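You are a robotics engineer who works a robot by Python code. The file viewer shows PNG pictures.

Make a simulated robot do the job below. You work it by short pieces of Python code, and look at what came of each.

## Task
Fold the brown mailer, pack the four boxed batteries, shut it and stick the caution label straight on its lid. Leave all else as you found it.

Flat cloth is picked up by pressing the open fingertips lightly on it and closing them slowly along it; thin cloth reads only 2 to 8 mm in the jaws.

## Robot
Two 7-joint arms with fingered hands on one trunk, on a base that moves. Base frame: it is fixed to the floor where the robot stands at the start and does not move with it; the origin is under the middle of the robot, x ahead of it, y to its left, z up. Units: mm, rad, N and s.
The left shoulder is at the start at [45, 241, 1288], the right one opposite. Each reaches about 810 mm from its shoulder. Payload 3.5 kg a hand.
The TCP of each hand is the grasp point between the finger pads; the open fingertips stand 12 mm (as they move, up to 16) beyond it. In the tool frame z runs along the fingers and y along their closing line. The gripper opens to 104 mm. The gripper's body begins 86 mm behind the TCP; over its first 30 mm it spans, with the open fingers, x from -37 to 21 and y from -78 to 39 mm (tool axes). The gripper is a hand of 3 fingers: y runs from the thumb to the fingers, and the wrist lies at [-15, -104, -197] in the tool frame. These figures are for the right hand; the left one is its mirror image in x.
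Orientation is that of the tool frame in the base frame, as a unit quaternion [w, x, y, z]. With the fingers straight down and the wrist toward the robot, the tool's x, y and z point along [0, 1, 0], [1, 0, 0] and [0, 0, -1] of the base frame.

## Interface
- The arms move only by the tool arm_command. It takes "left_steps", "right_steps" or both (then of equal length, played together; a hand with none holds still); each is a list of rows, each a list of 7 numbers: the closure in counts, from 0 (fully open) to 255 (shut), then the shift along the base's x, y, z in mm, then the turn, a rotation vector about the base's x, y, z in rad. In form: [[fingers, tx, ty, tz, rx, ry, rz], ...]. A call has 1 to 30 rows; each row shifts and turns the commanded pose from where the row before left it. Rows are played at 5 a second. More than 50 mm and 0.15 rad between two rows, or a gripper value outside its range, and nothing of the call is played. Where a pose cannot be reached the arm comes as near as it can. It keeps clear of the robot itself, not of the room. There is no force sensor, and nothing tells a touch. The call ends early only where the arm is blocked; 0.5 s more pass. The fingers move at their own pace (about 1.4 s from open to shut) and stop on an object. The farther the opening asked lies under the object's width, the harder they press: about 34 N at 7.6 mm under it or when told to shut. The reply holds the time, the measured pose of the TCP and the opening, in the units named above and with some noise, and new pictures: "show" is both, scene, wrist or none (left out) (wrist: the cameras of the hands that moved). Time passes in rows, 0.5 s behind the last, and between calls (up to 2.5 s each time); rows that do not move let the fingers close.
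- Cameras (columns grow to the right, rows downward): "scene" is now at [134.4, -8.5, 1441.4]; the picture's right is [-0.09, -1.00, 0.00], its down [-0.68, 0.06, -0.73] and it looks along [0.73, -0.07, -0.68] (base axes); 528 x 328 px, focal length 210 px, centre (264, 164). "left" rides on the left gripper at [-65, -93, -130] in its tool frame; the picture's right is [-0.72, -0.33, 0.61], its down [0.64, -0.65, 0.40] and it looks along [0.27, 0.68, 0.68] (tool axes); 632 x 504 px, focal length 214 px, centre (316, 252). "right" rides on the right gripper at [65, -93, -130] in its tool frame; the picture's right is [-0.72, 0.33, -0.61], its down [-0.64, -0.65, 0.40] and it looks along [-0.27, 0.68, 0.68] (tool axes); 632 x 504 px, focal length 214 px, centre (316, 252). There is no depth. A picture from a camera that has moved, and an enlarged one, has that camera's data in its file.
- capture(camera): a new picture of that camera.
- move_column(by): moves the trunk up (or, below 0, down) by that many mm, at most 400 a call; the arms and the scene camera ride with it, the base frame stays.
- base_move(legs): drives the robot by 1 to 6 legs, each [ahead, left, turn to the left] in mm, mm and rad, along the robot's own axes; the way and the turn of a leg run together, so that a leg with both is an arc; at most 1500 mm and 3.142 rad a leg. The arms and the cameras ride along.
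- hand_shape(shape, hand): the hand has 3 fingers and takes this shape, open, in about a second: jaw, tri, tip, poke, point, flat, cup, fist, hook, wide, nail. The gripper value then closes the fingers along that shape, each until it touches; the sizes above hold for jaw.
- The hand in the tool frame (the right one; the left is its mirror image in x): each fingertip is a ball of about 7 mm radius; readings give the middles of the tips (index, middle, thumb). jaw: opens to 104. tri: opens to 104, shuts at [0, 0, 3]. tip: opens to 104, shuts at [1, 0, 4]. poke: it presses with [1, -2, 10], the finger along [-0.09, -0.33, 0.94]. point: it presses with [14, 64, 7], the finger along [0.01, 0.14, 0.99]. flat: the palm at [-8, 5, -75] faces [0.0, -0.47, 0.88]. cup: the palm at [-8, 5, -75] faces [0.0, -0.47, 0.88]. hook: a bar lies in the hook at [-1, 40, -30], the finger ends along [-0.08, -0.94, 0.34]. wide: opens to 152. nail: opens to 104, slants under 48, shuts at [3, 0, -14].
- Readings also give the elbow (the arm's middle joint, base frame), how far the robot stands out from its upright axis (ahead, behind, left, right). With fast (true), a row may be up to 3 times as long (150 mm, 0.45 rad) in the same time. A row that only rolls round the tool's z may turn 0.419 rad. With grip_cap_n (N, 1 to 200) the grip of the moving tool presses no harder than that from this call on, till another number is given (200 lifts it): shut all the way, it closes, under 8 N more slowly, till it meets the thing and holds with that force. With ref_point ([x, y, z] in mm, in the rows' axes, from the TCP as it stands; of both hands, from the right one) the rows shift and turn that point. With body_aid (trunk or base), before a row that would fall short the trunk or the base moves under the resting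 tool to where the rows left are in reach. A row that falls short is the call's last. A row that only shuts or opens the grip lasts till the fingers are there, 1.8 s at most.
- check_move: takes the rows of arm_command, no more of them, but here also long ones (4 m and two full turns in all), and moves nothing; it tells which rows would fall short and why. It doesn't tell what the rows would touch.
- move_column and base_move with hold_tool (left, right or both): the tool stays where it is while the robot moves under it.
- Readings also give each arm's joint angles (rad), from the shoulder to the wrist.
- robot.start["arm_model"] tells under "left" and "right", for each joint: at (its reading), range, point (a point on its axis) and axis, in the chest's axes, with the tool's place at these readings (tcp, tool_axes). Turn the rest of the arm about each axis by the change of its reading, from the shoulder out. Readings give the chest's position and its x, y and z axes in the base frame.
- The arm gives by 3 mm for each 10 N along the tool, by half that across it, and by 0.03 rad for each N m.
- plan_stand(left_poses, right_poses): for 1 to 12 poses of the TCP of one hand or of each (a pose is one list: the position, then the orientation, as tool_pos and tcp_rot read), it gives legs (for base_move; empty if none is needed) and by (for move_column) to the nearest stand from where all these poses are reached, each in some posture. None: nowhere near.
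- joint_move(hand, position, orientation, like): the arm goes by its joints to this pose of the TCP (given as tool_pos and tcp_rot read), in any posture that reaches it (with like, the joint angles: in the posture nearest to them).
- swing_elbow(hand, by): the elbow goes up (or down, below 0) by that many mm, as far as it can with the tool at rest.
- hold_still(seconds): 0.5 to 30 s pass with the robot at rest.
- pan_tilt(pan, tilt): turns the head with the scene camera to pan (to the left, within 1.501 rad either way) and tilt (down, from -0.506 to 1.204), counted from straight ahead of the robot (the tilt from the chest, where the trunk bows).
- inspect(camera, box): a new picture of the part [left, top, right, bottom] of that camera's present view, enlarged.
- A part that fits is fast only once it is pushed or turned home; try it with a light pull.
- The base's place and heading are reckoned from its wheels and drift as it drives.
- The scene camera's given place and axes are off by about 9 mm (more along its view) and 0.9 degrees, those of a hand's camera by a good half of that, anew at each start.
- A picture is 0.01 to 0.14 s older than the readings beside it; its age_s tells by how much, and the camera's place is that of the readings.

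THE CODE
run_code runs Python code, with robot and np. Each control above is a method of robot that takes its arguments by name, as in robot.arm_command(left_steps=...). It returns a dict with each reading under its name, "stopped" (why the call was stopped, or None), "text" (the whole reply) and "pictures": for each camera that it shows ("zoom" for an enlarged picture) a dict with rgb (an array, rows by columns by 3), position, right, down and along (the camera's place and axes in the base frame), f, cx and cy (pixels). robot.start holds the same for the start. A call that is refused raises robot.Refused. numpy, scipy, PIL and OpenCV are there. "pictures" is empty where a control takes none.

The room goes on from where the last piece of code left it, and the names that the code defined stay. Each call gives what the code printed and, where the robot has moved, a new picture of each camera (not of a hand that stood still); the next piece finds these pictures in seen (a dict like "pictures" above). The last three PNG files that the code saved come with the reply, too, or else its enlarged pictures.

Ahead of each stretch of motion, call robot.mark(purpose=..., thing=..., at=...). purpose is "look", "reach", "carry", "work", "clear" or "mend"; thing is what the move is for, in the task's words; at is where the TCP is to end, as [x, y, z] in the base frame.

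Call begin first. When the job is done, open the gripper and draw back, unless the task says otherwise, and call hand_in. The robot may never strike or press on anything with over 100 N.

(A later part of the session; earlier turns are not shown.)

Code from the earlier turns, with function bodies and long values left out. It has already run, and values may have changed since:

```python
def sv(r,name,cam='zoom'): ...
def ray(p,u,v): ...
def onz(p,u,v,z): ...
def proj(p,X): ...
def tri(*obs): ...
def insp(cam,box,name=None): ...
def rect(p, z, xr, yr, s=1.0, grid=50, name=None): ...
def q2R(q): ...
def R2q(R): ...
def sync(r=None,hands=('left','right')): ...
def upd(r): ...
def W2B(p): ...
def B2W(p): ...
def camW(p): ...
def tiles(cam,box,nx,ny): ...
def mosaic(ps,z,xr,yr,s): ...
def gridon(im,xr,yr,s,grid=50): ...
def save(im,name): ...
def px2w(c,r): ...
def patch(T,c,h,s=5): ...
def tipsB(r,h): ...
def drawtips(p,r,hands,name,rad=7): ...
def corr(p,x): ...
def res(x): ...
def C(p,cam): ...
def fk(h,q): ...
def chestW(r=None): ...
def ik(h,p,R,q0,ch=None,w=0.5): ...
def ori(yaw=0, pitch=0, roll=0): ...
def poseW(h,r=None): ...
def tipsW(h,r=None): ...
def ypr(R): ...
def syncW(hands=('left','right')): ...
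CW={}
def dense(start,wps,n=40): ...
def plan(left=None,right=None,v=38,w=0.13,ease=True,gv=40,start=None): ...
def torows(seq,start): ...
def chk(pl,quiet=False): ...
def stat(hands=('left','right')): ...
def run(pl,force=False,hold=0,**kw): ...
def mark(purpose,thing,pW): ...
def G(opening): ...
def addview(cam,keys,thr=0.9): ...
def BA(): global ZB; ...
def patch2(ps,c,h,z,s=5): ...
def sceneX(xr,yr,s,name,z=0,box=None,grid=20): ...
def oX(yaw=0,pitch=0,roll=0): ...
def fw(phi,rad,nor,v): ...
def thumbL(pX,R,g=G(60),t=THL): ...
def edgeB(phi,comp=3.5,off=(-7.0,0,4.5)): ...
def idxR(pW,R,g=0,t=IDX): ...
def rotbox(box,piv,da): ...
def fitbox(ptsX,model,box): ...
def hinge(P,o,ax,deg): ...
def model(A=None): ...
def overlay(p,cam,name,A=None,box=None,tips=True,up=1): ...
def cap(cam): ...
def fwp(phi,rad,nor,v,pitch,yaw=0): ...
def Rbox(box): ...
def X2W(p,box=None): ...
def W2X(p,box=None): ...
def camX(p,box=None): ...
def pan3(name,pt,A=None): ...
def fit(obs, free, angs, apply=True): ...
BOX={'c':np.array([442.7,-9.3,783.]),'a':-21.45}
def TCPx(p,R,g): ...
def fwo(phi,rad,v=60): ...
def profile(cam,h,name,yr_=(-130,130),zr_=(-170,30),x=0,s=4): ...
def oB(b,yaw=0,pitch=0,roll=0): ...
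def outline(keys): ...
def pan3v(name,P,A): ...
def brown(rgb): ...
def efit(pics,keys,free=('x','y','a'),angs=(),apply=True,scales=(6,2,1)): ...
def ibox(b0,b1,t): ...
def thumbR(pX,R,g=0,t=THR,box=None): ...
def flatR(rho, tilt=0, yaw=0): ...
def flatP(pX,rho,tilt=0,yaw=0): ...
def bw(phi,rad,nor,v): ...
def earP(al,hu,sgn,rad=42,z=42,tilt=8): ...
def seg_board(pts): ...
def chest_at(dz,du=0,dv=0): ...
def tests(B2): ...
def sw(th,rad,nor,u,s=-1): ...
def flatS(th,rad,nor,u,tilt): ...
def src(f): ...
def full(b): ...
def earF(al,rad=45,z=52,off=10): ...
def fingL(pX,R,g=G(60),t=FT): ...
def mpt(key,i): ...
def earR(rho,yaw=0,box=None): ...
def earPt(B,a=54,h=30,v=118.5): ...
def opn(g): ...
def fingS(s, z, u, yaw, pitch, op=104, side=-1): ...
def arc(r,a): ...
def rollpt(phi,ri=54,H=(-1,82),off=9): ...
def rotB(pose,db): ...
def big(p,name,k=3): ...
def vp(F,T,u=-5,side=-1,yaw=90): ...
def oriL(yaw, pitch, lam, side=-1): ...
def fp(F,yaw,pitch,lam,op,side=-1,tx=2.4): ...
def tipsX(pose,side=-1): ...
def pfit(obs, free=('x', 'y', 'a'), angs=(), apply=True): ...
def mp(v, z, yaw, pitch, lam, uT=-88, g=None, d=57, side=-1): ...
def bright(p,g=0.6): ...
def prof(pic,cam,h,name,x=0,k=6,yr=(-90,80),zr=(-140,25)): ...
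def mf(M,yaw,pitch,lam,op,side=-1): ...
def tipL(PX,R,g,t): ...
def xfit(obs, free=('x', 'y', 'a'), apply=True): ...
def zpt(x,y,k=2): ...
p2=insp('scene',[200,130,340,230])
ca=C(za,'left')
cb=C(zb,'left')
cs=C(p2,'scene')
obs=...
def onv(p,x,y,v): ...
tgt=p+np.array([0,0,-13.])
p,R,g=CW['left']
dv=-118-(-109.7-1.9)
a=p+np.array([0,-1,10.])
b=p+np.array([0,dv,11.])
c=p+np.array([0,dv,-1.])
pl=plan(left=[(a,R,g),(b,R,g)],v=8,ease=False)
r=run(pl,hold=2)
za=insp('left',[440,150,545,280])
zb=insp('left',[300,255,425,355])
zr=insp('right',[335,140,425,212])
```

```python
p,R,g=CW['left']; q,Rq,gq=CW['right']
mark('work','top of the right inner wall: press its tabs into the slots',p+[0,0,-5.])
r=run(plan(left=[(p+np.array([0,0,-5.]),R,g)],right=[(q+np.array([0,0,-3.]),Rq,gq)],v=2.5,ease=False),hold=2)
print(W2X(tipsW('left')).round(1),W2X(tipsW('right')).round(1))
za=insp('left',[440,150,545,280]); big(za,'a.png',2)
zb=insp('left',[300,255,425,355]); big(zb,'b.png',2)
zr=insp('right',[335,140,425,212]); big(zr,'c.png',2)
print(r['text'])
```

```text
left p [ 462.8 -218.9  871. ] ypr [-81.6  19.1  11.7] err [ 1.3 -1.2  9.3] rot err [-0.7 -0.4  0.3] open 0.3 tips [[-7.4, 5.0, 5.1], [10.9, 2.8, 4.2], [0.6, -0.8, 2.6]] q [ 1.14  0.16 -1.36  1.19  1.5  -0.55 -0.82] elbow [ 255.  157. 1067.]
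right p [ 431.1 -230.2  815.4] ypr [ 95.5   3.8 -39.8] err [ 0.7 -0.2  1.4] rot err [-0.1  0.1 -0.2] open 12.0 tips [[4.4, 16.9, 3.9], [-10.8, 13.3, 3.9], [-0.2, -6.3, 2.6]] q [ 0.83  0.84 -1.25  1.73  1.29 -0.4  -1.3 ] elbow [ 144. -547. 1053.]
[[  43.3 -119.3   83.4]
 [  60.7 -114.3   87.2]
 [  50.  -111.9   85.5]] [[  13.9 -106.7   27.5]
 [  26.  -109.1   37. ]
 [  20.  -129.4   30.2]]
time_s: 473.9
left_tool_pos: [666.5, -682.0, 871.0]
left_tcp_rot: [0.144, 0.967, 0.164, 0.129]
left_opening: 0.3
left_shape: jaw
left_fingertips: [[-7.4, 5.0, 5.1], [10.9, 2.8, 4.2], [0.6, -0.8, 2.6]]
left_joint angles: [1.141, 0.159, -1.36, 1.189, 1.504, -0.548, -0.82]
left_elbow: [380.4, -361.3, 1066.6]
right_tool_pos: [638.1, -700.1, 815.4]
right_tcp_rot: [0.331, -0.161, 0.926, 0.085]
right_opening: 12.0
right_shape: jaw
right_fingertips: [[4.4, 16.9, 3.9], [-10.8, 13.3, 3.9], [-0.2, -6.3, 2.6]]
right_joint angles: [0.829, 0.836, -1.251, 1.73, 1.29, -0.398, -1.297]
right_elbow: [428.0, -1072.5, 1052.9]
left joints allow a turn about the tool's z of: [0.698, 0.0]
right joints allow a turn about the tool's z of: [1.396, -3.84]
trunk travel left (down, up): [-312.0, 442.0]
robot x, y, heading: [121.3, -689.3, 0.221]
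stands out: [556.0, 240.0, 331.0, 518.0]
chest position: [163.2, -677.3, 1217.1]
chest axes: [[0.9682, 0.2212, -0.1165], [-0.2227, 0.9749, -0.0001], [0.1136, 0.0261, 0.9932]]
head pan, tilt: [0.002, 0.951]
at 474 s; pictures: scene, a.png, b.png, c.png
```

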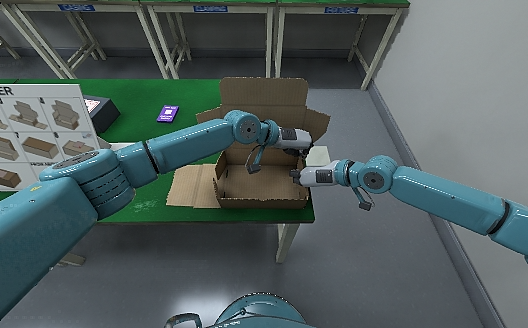

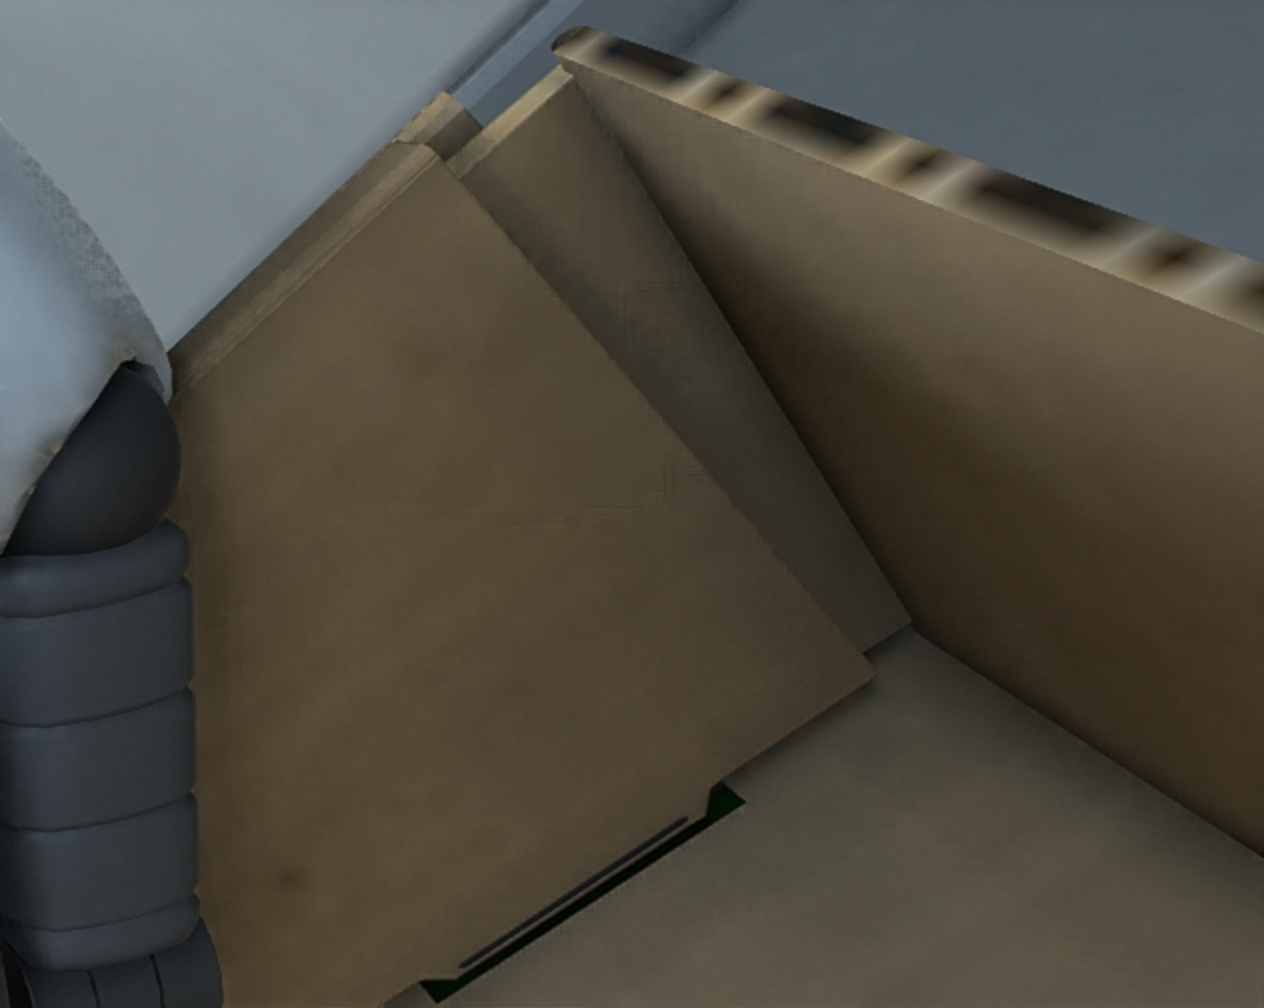

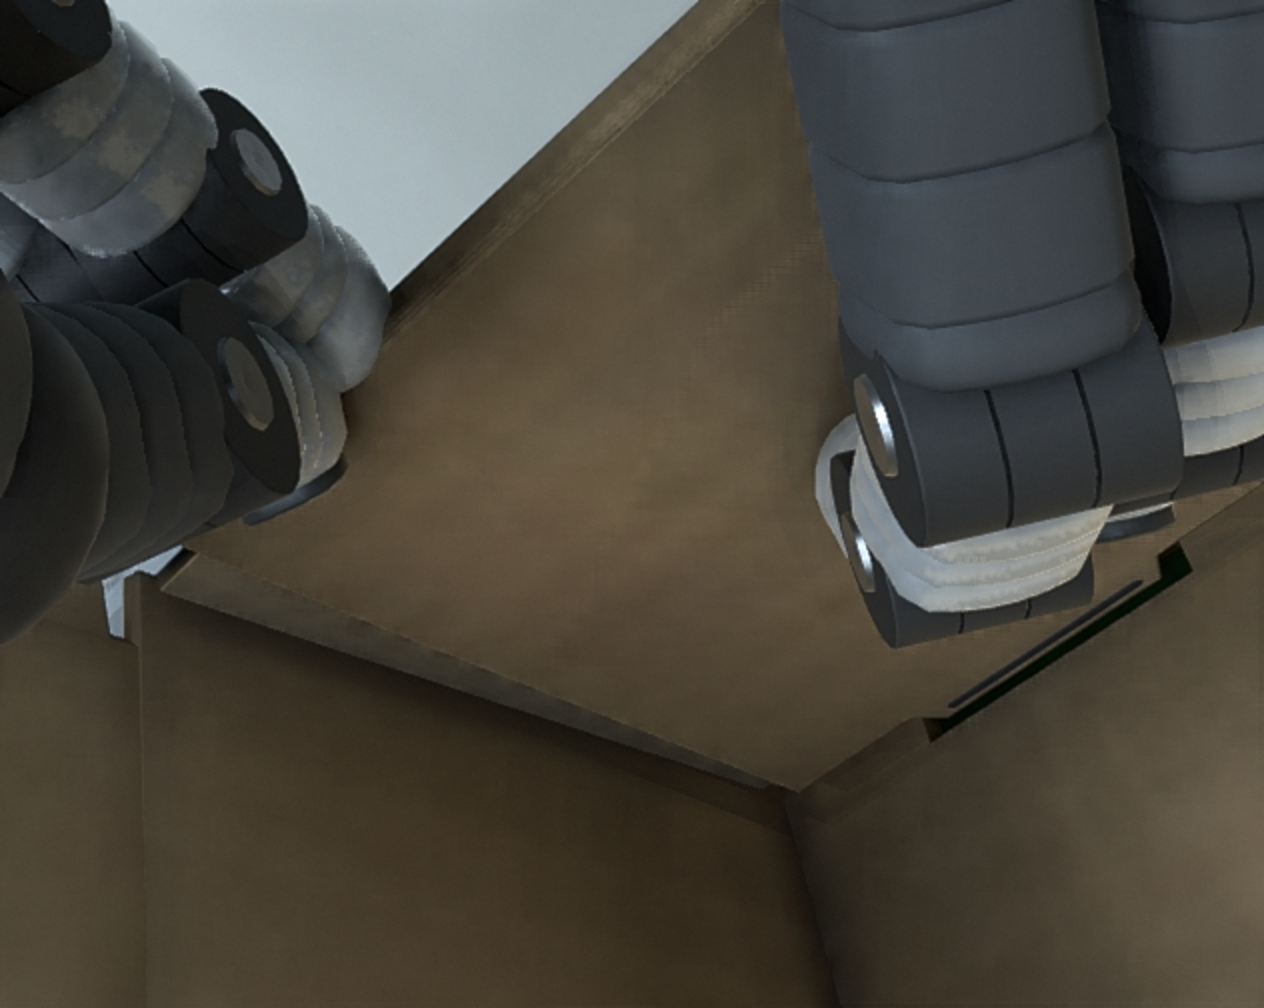

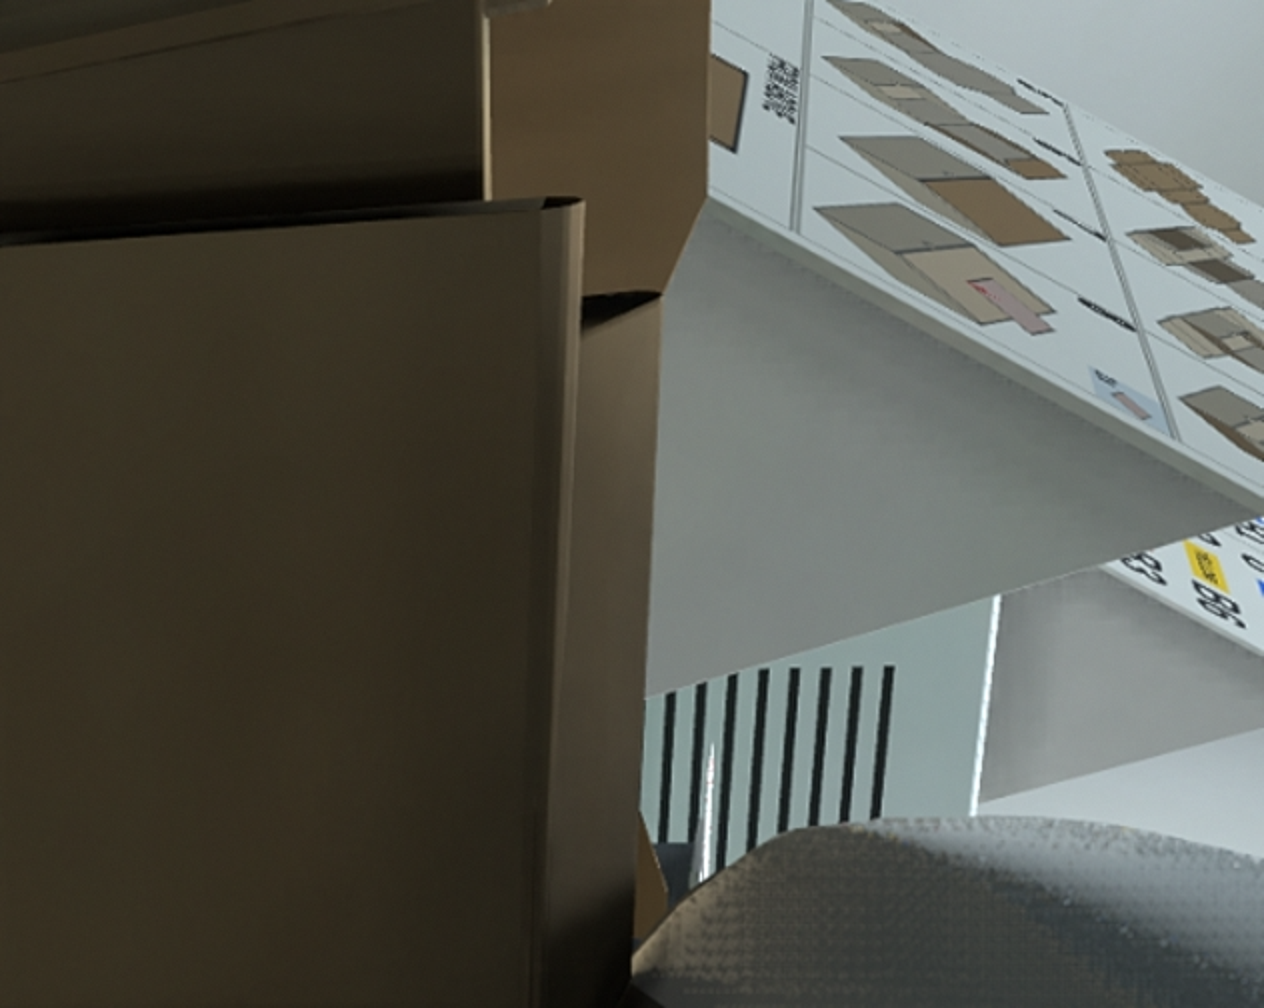

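```python
p,R,g=CW['left']; q,Rq,gq=CW['right']
r=run(plan(left=[(p+np.array([0,0,-6.]),R,g)],right=[(q+np.array([0,0,-1.]),Rq,gq)],v=2.5,ease=False),hold=2)
print(W2X(tipsW('left')).round(1),W2X(tipsW('right')).round(1))
za=insp('left',[440,150,545,280]); big(za,'a.png',2)
zb=insp('left',[300,255,425,355]); big(zb,'b.png',2)
zr=insp('right',[335,140,425,212]); big(zr,'c.png',2)
print([k for k in r.keys()])
```

```text
left p [ 464.5 -219.8  869.2] ypr [-81.4  19.6  11.9] err [ 2.9 -2.1 13.5] rot err [-1.1 -0.7  0.4] open 0.3 tips [[-5.8, 4.1, 4.9], [11.2, 2.9, 2.7], [0.6, -0.8, 2.6]] q [ 1.13  0.16 -1.35  1.18  1.51 -0.54 -0.84] elbow [ 255.  158. 1061.]
right p [ 430.6 -230.2  814.9] ypr [ 95.5   3.8 -39.7] err [ 0.2 -0.1  1.9] rot err [-0.1  0.2 -0.2] open 12.0 tips [[4.4, 16.9, 3.9], [-10.8, 13.3, 3.9], [-1.7, -5.8, 1.9]] q [ 0.83  0.84 -1.25  1.73  1.29 -0.4  -1.3 ] elbow [ 143. -548. 1052.]
[[  46.5 -119.1   81.8]
 [  62.3 -114.7   87. ]
 [  51.7 -112.8   83.7]] [[  13.4 -106.7   27. ]
 [  25.5 -109.1   36.5]
 [  20.1 -128.9   31.2]]
['stopped', 'text', 'time_s', 'left_tool_pos', 'left_tcp_rot', 'left_opening', 'left_shape', 'left_fingertips', 'left_joint angles', 'left_elbow', 'right_tool_pos', 'right_tcp_rot', 'right_opening', 'right_shape', 'right_fingertips', 'right_joint angles', 'right_elbow', "left joints allow a turn about the tool's z of", "right joints allow a turn about the tool's z of", 'trunk travel left (down, up)', 'robot x, y, heading', 'stands out', 'chest position', 'chest axes', 'head pan, tilt', 'pictures']
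at 475 s; pictures: scene, a.png, b.png, c.png
```

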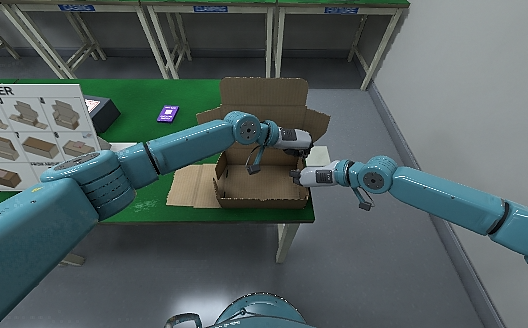

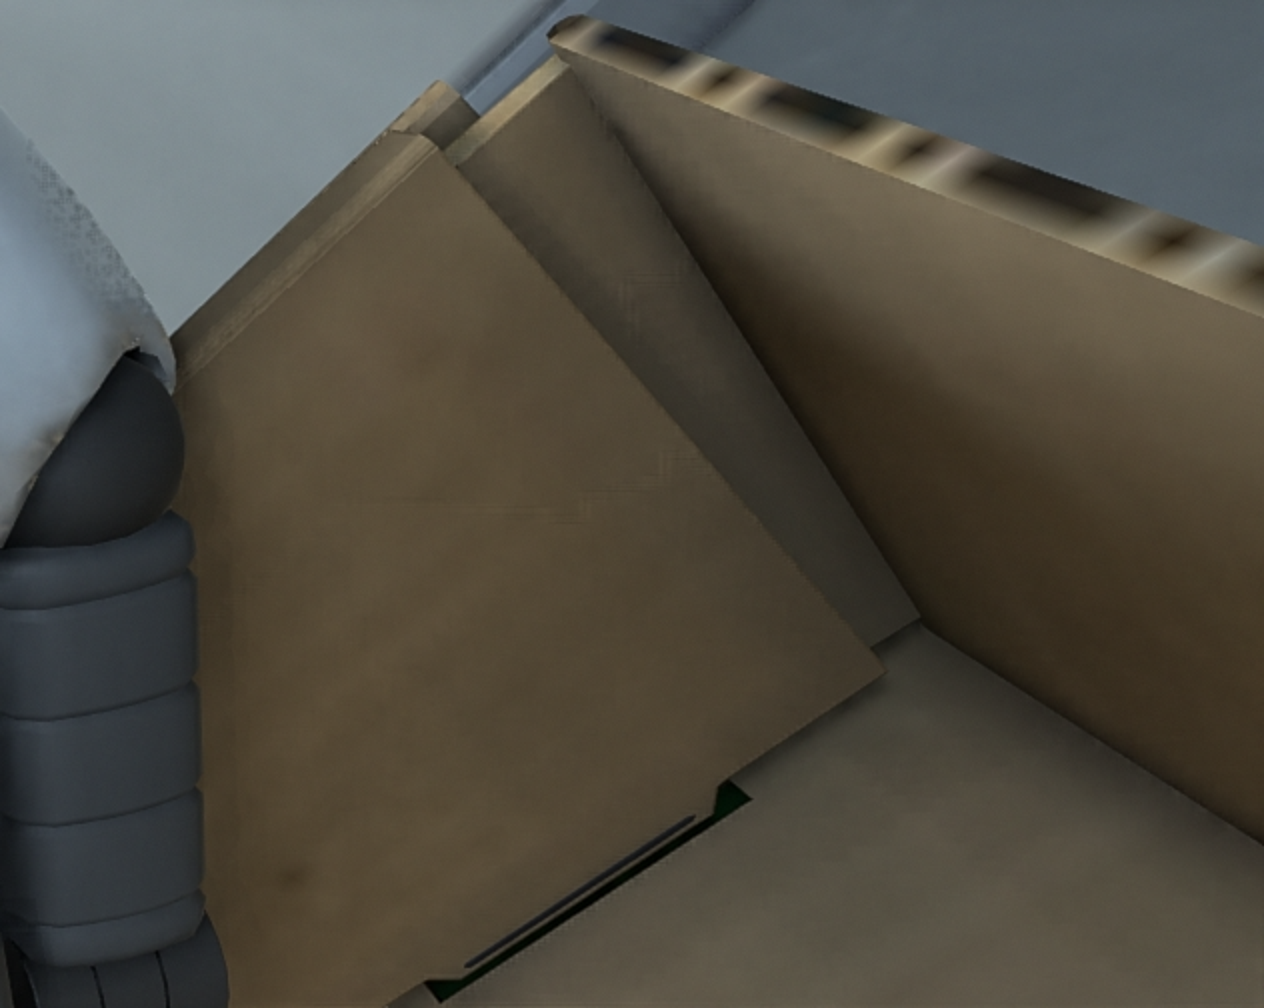

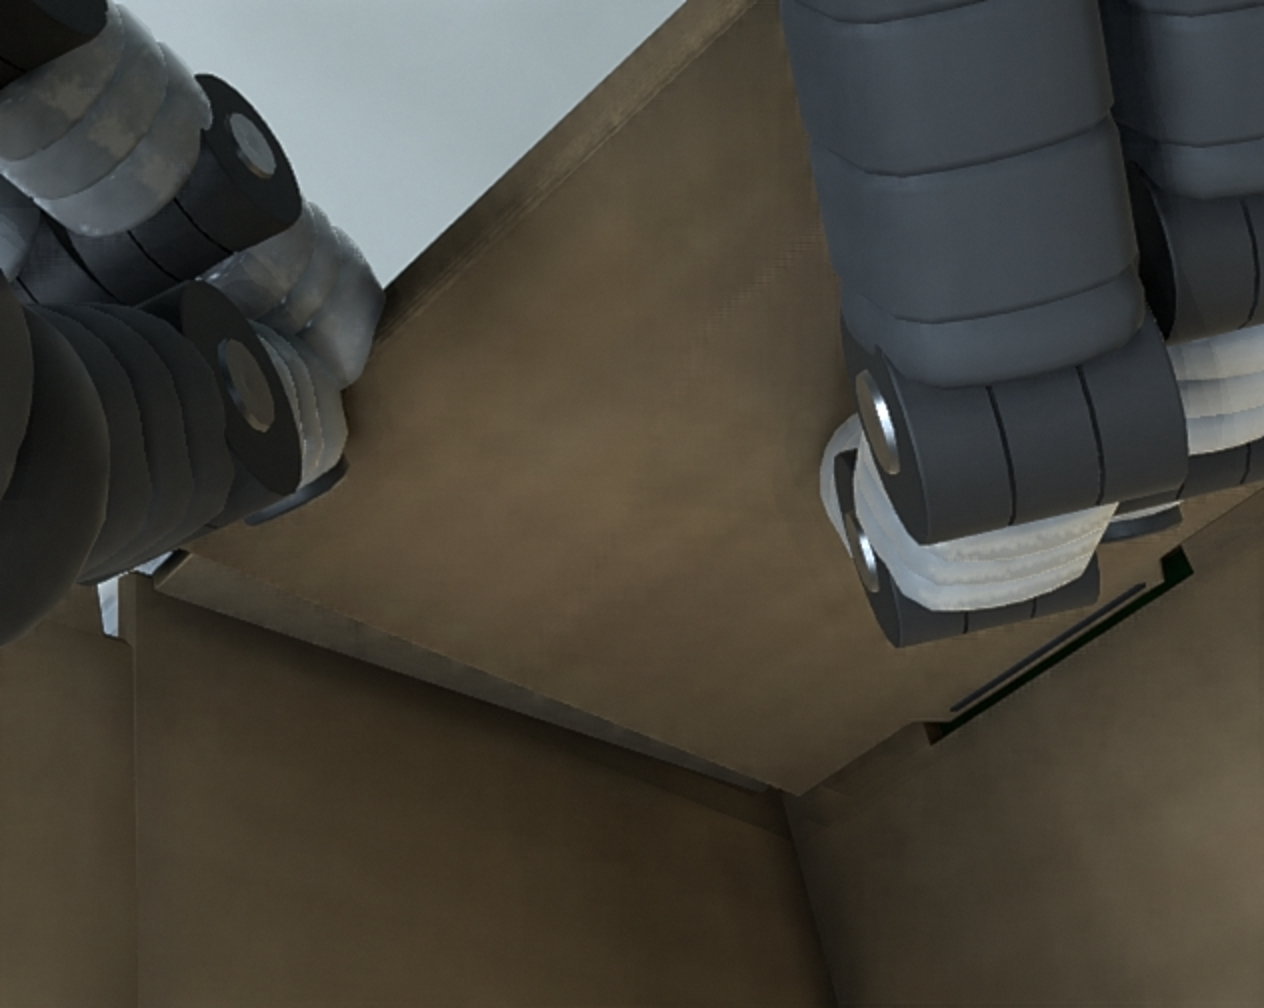

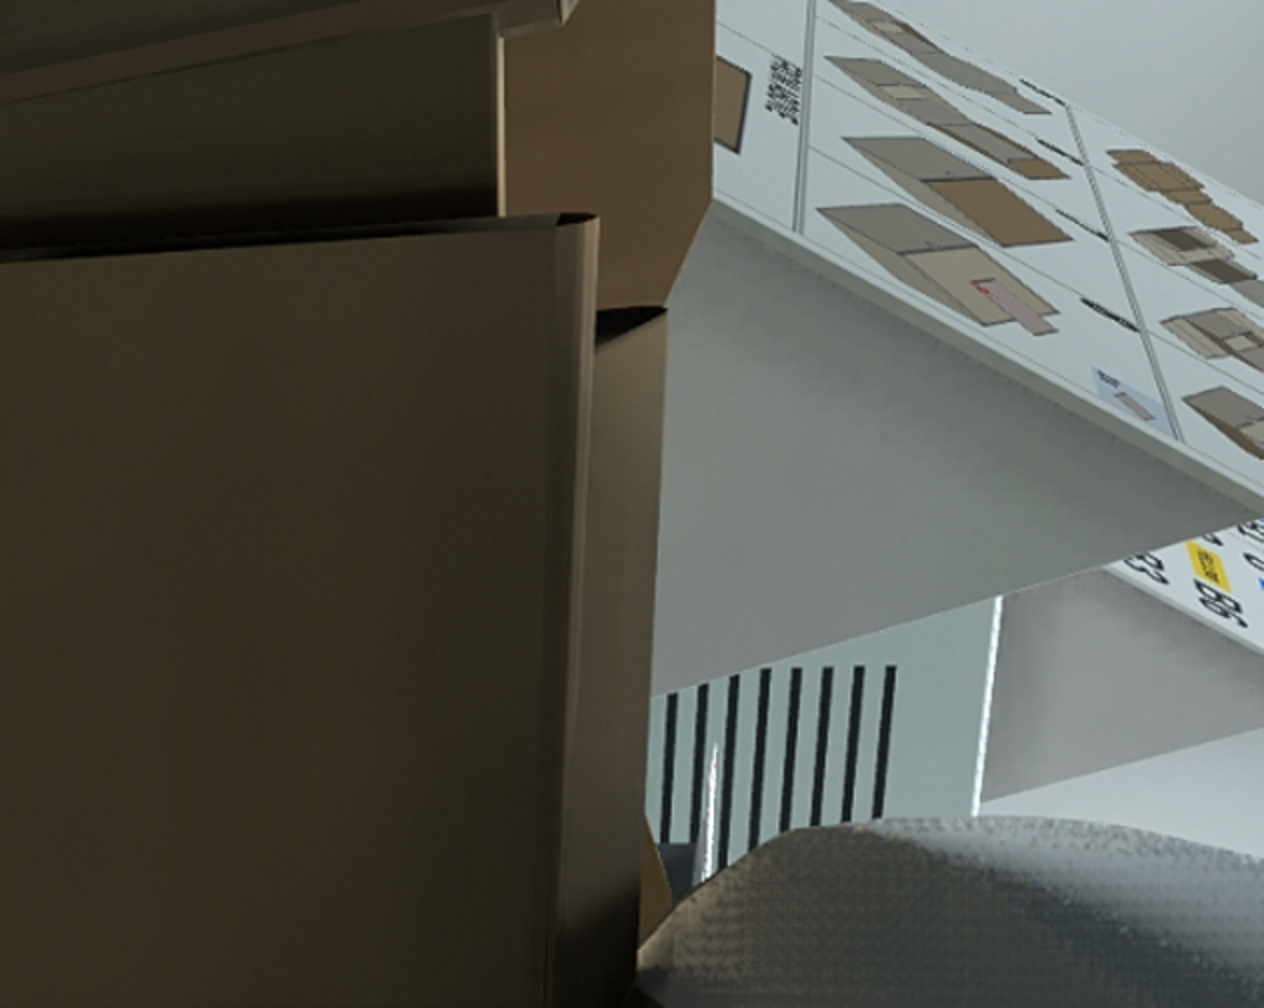

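```python
za=insp('left',[462,245,514,287]); big(bright(za,0.6),'a.png',2)
zb=insp('left',[378,298,430,340]); big(bright(zb,0.5),'b.png',2)
zc=insp('scene',[290,175,330,210]); big(bright(zc,0.6),'c.png',2)
print(za['f'],W2X(C(za,'left')['position']))
```

```text
2573.8 [-52.558   8.879 173.548]
at 475 s; pictures: a.png, b.png, c.png
```

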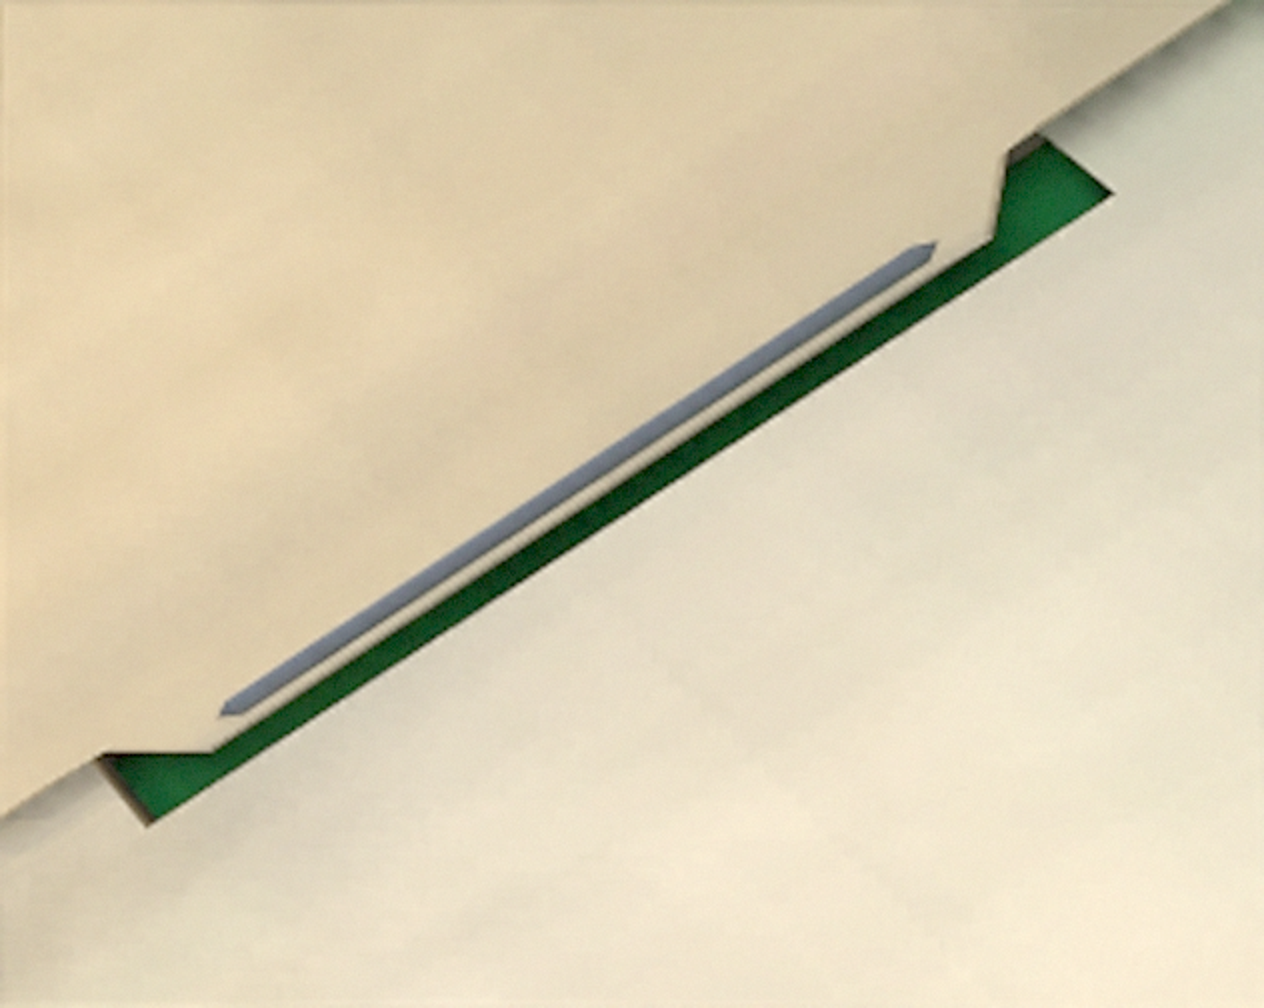

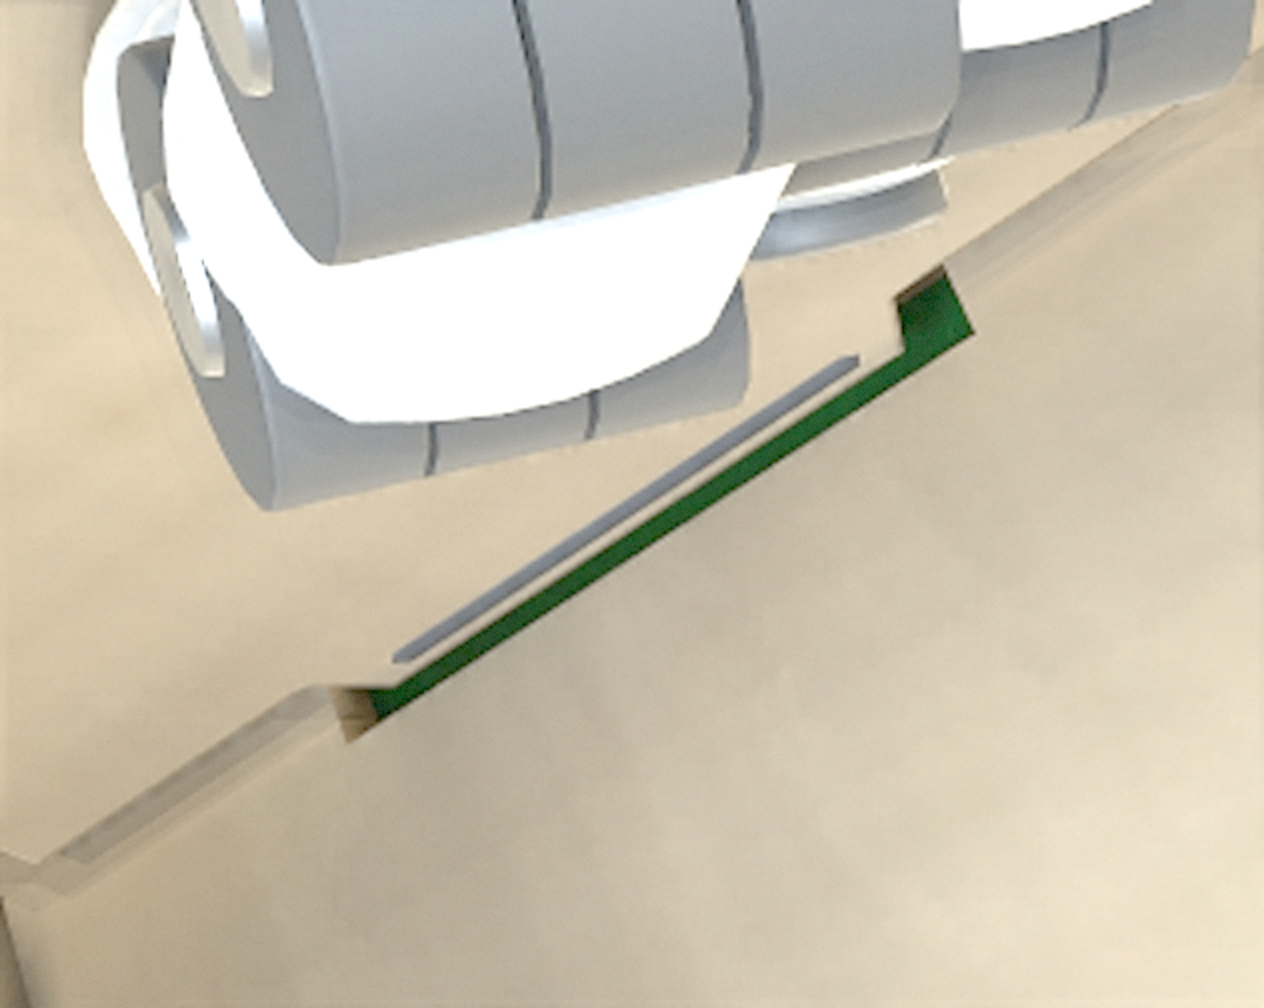

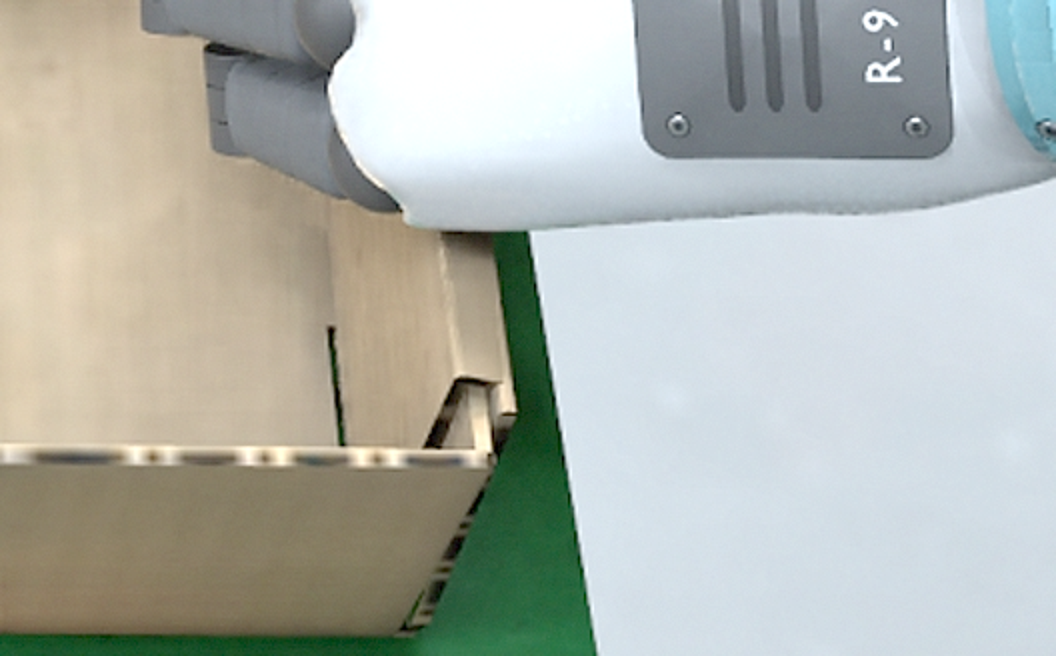

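```python
p,R,g=CW['left']
zc0=p[2]
r=run(plan(left=[(p+np.array([0,0,14.]),R,g),(p+np.array([-1,2.5,15.5]),R,g)],v=7,ease=False))
print(W2X(tipsW('left')).round(1),W2X(tipsW('right')).round(1))
za=insp('left',[440,150,545,280]); big(za,'a.png',2)
zb=insp('left',[300,255,425,355]); big(zb,'b.png',2)
zr=insp('right',[335,140,425,212]); big(zr,'c.png',2)
```

```text
left p [ 460.5 -214.4  871.6] ypr [-81.7  18.5  11.6] err [-0.1  0.7  0.4] rot err [-0.1 -0.2  0.3] open 0.3 tips [[-6.4, 6.5, 4.2], [11.6, 3.7, 3.7], [0.6, -0.8, 2.6]] q [ 1.15  0.17 -1.36  1.22  1.48 -0.56 -0.78] elbow [ 257.  163. 1066.]
[[  41.8 -115.9   85.4]
 [  58.9 -110.4   88.6]
 [  47.6 -107.5   86.1]] [[  12.3 -109.2   26.9]
 [  25.8 -109.    36.8]
 [  19.3 -128.8   30.6]]
at 476 s; pictures: scene, left, a.png, b.png, c.png
```

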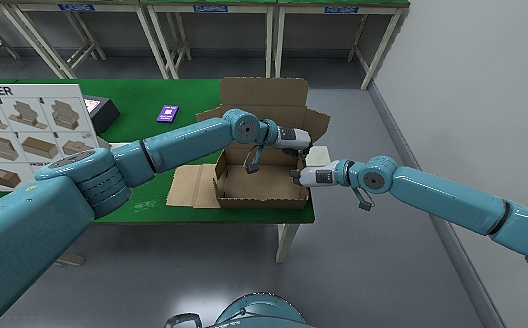

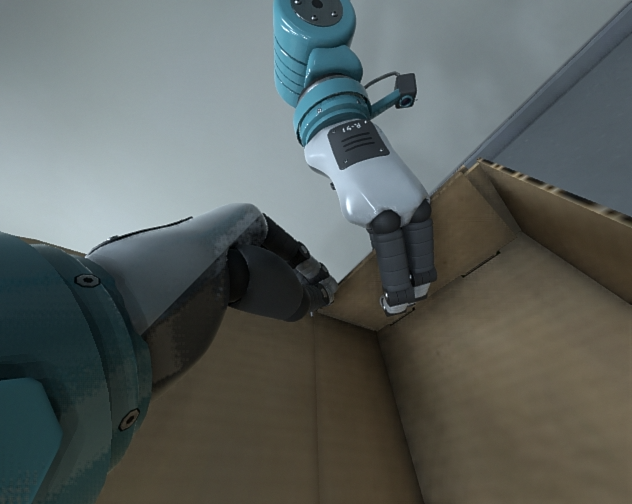

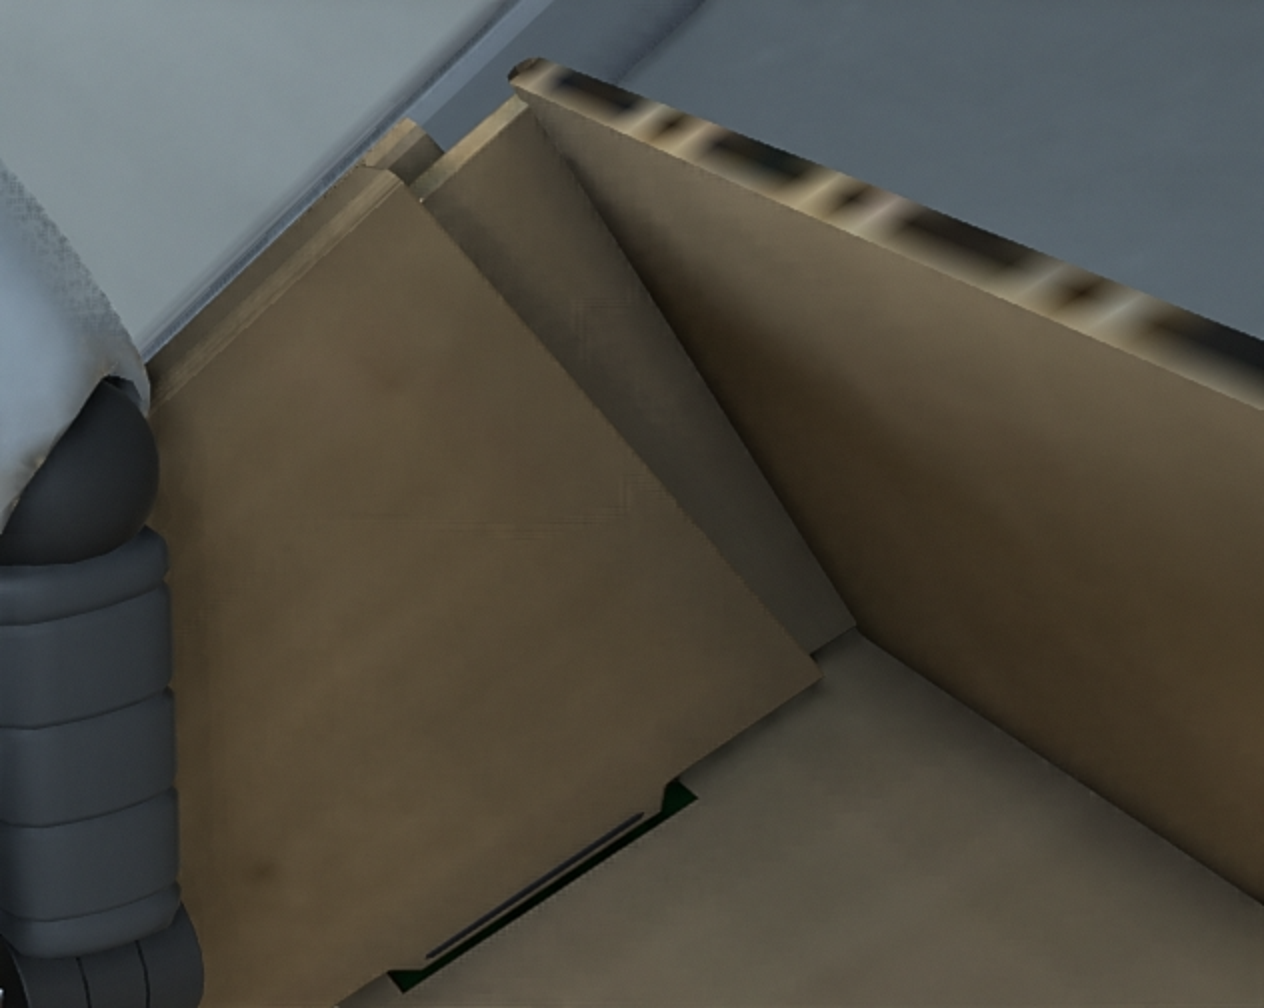

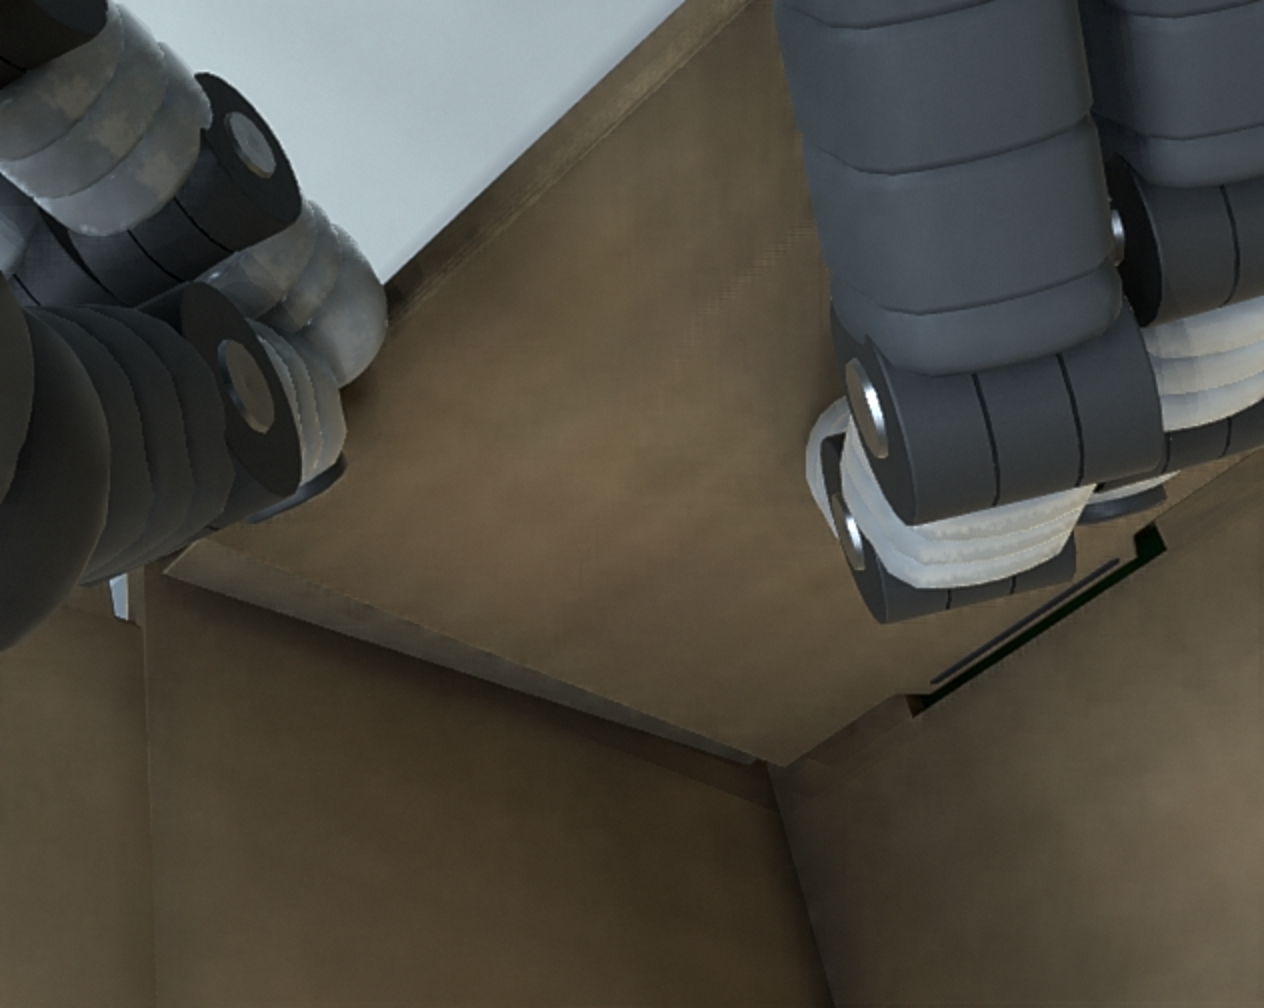

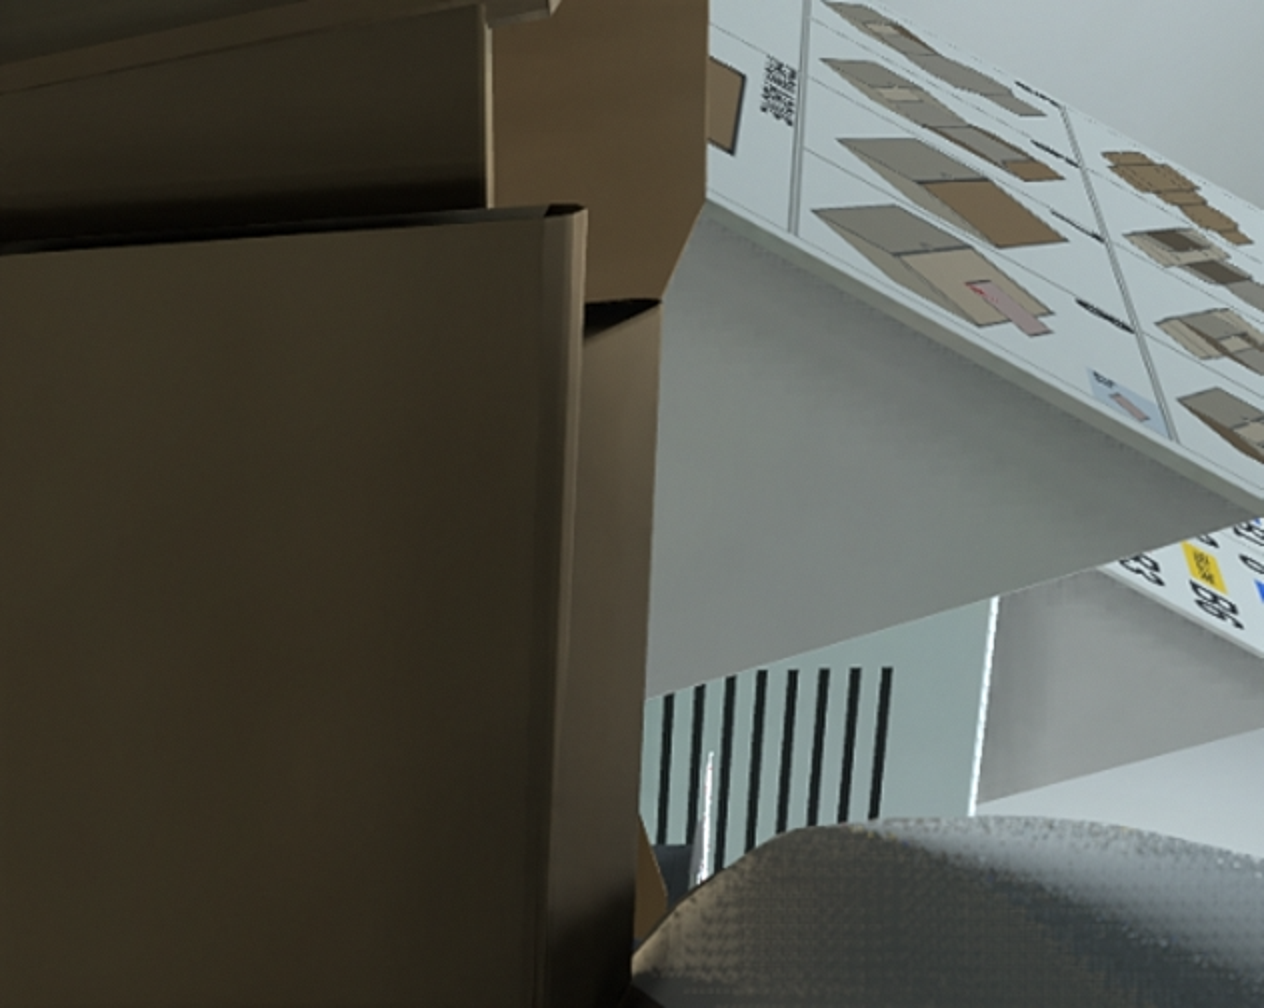

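```python
p,R,g=CW['left']
r=run(plan(left=[(p+np.array([0,-1.0,-3.]),R,g),(p+np.array([0,-1.0,-14.]),R,g)],v=3.5,ease=False),hold=2)
print(W2X(tipsW('left')).round(1),W2X(tipsW('right')).round(1))
za=insp('left',[440,150,545,280]); big(za,'a.png',2)
zb=insp('left',[300,255,425,355]); big(zb,'b.png',2)
zr=insp('right',[335,140,425,212]); big(zr,'c.png',2)
```

```text
left p [ 462.5 -217.9  870.1] ypr [-81.6  19.4  11.7] err [ 1.9 -1.7 12.9] rot err [-0.9 -0.5  0.3] open 0.3 tips [[-6.4, 6.5, 4.2], [11.6, 3.7, 3.7], [0.6, -0.8, 2.6]] q [ 1.13  0.16 -1.35  1.19  1.5  -0.55 -0.83] elbow [ 255.  160. 1060.]
[[  43.8 -119.3   84. ]
 [  60.9 -113.9   87.2]
 [  49.6 -110.9   84.6]] [[  12.4 -110.1   24.6]
 [  26.3 -109.    35.4]
 [  19.5 -129.7   28.4]]
at 481 s; pictures: scene, a.png, b.png, c.png
```

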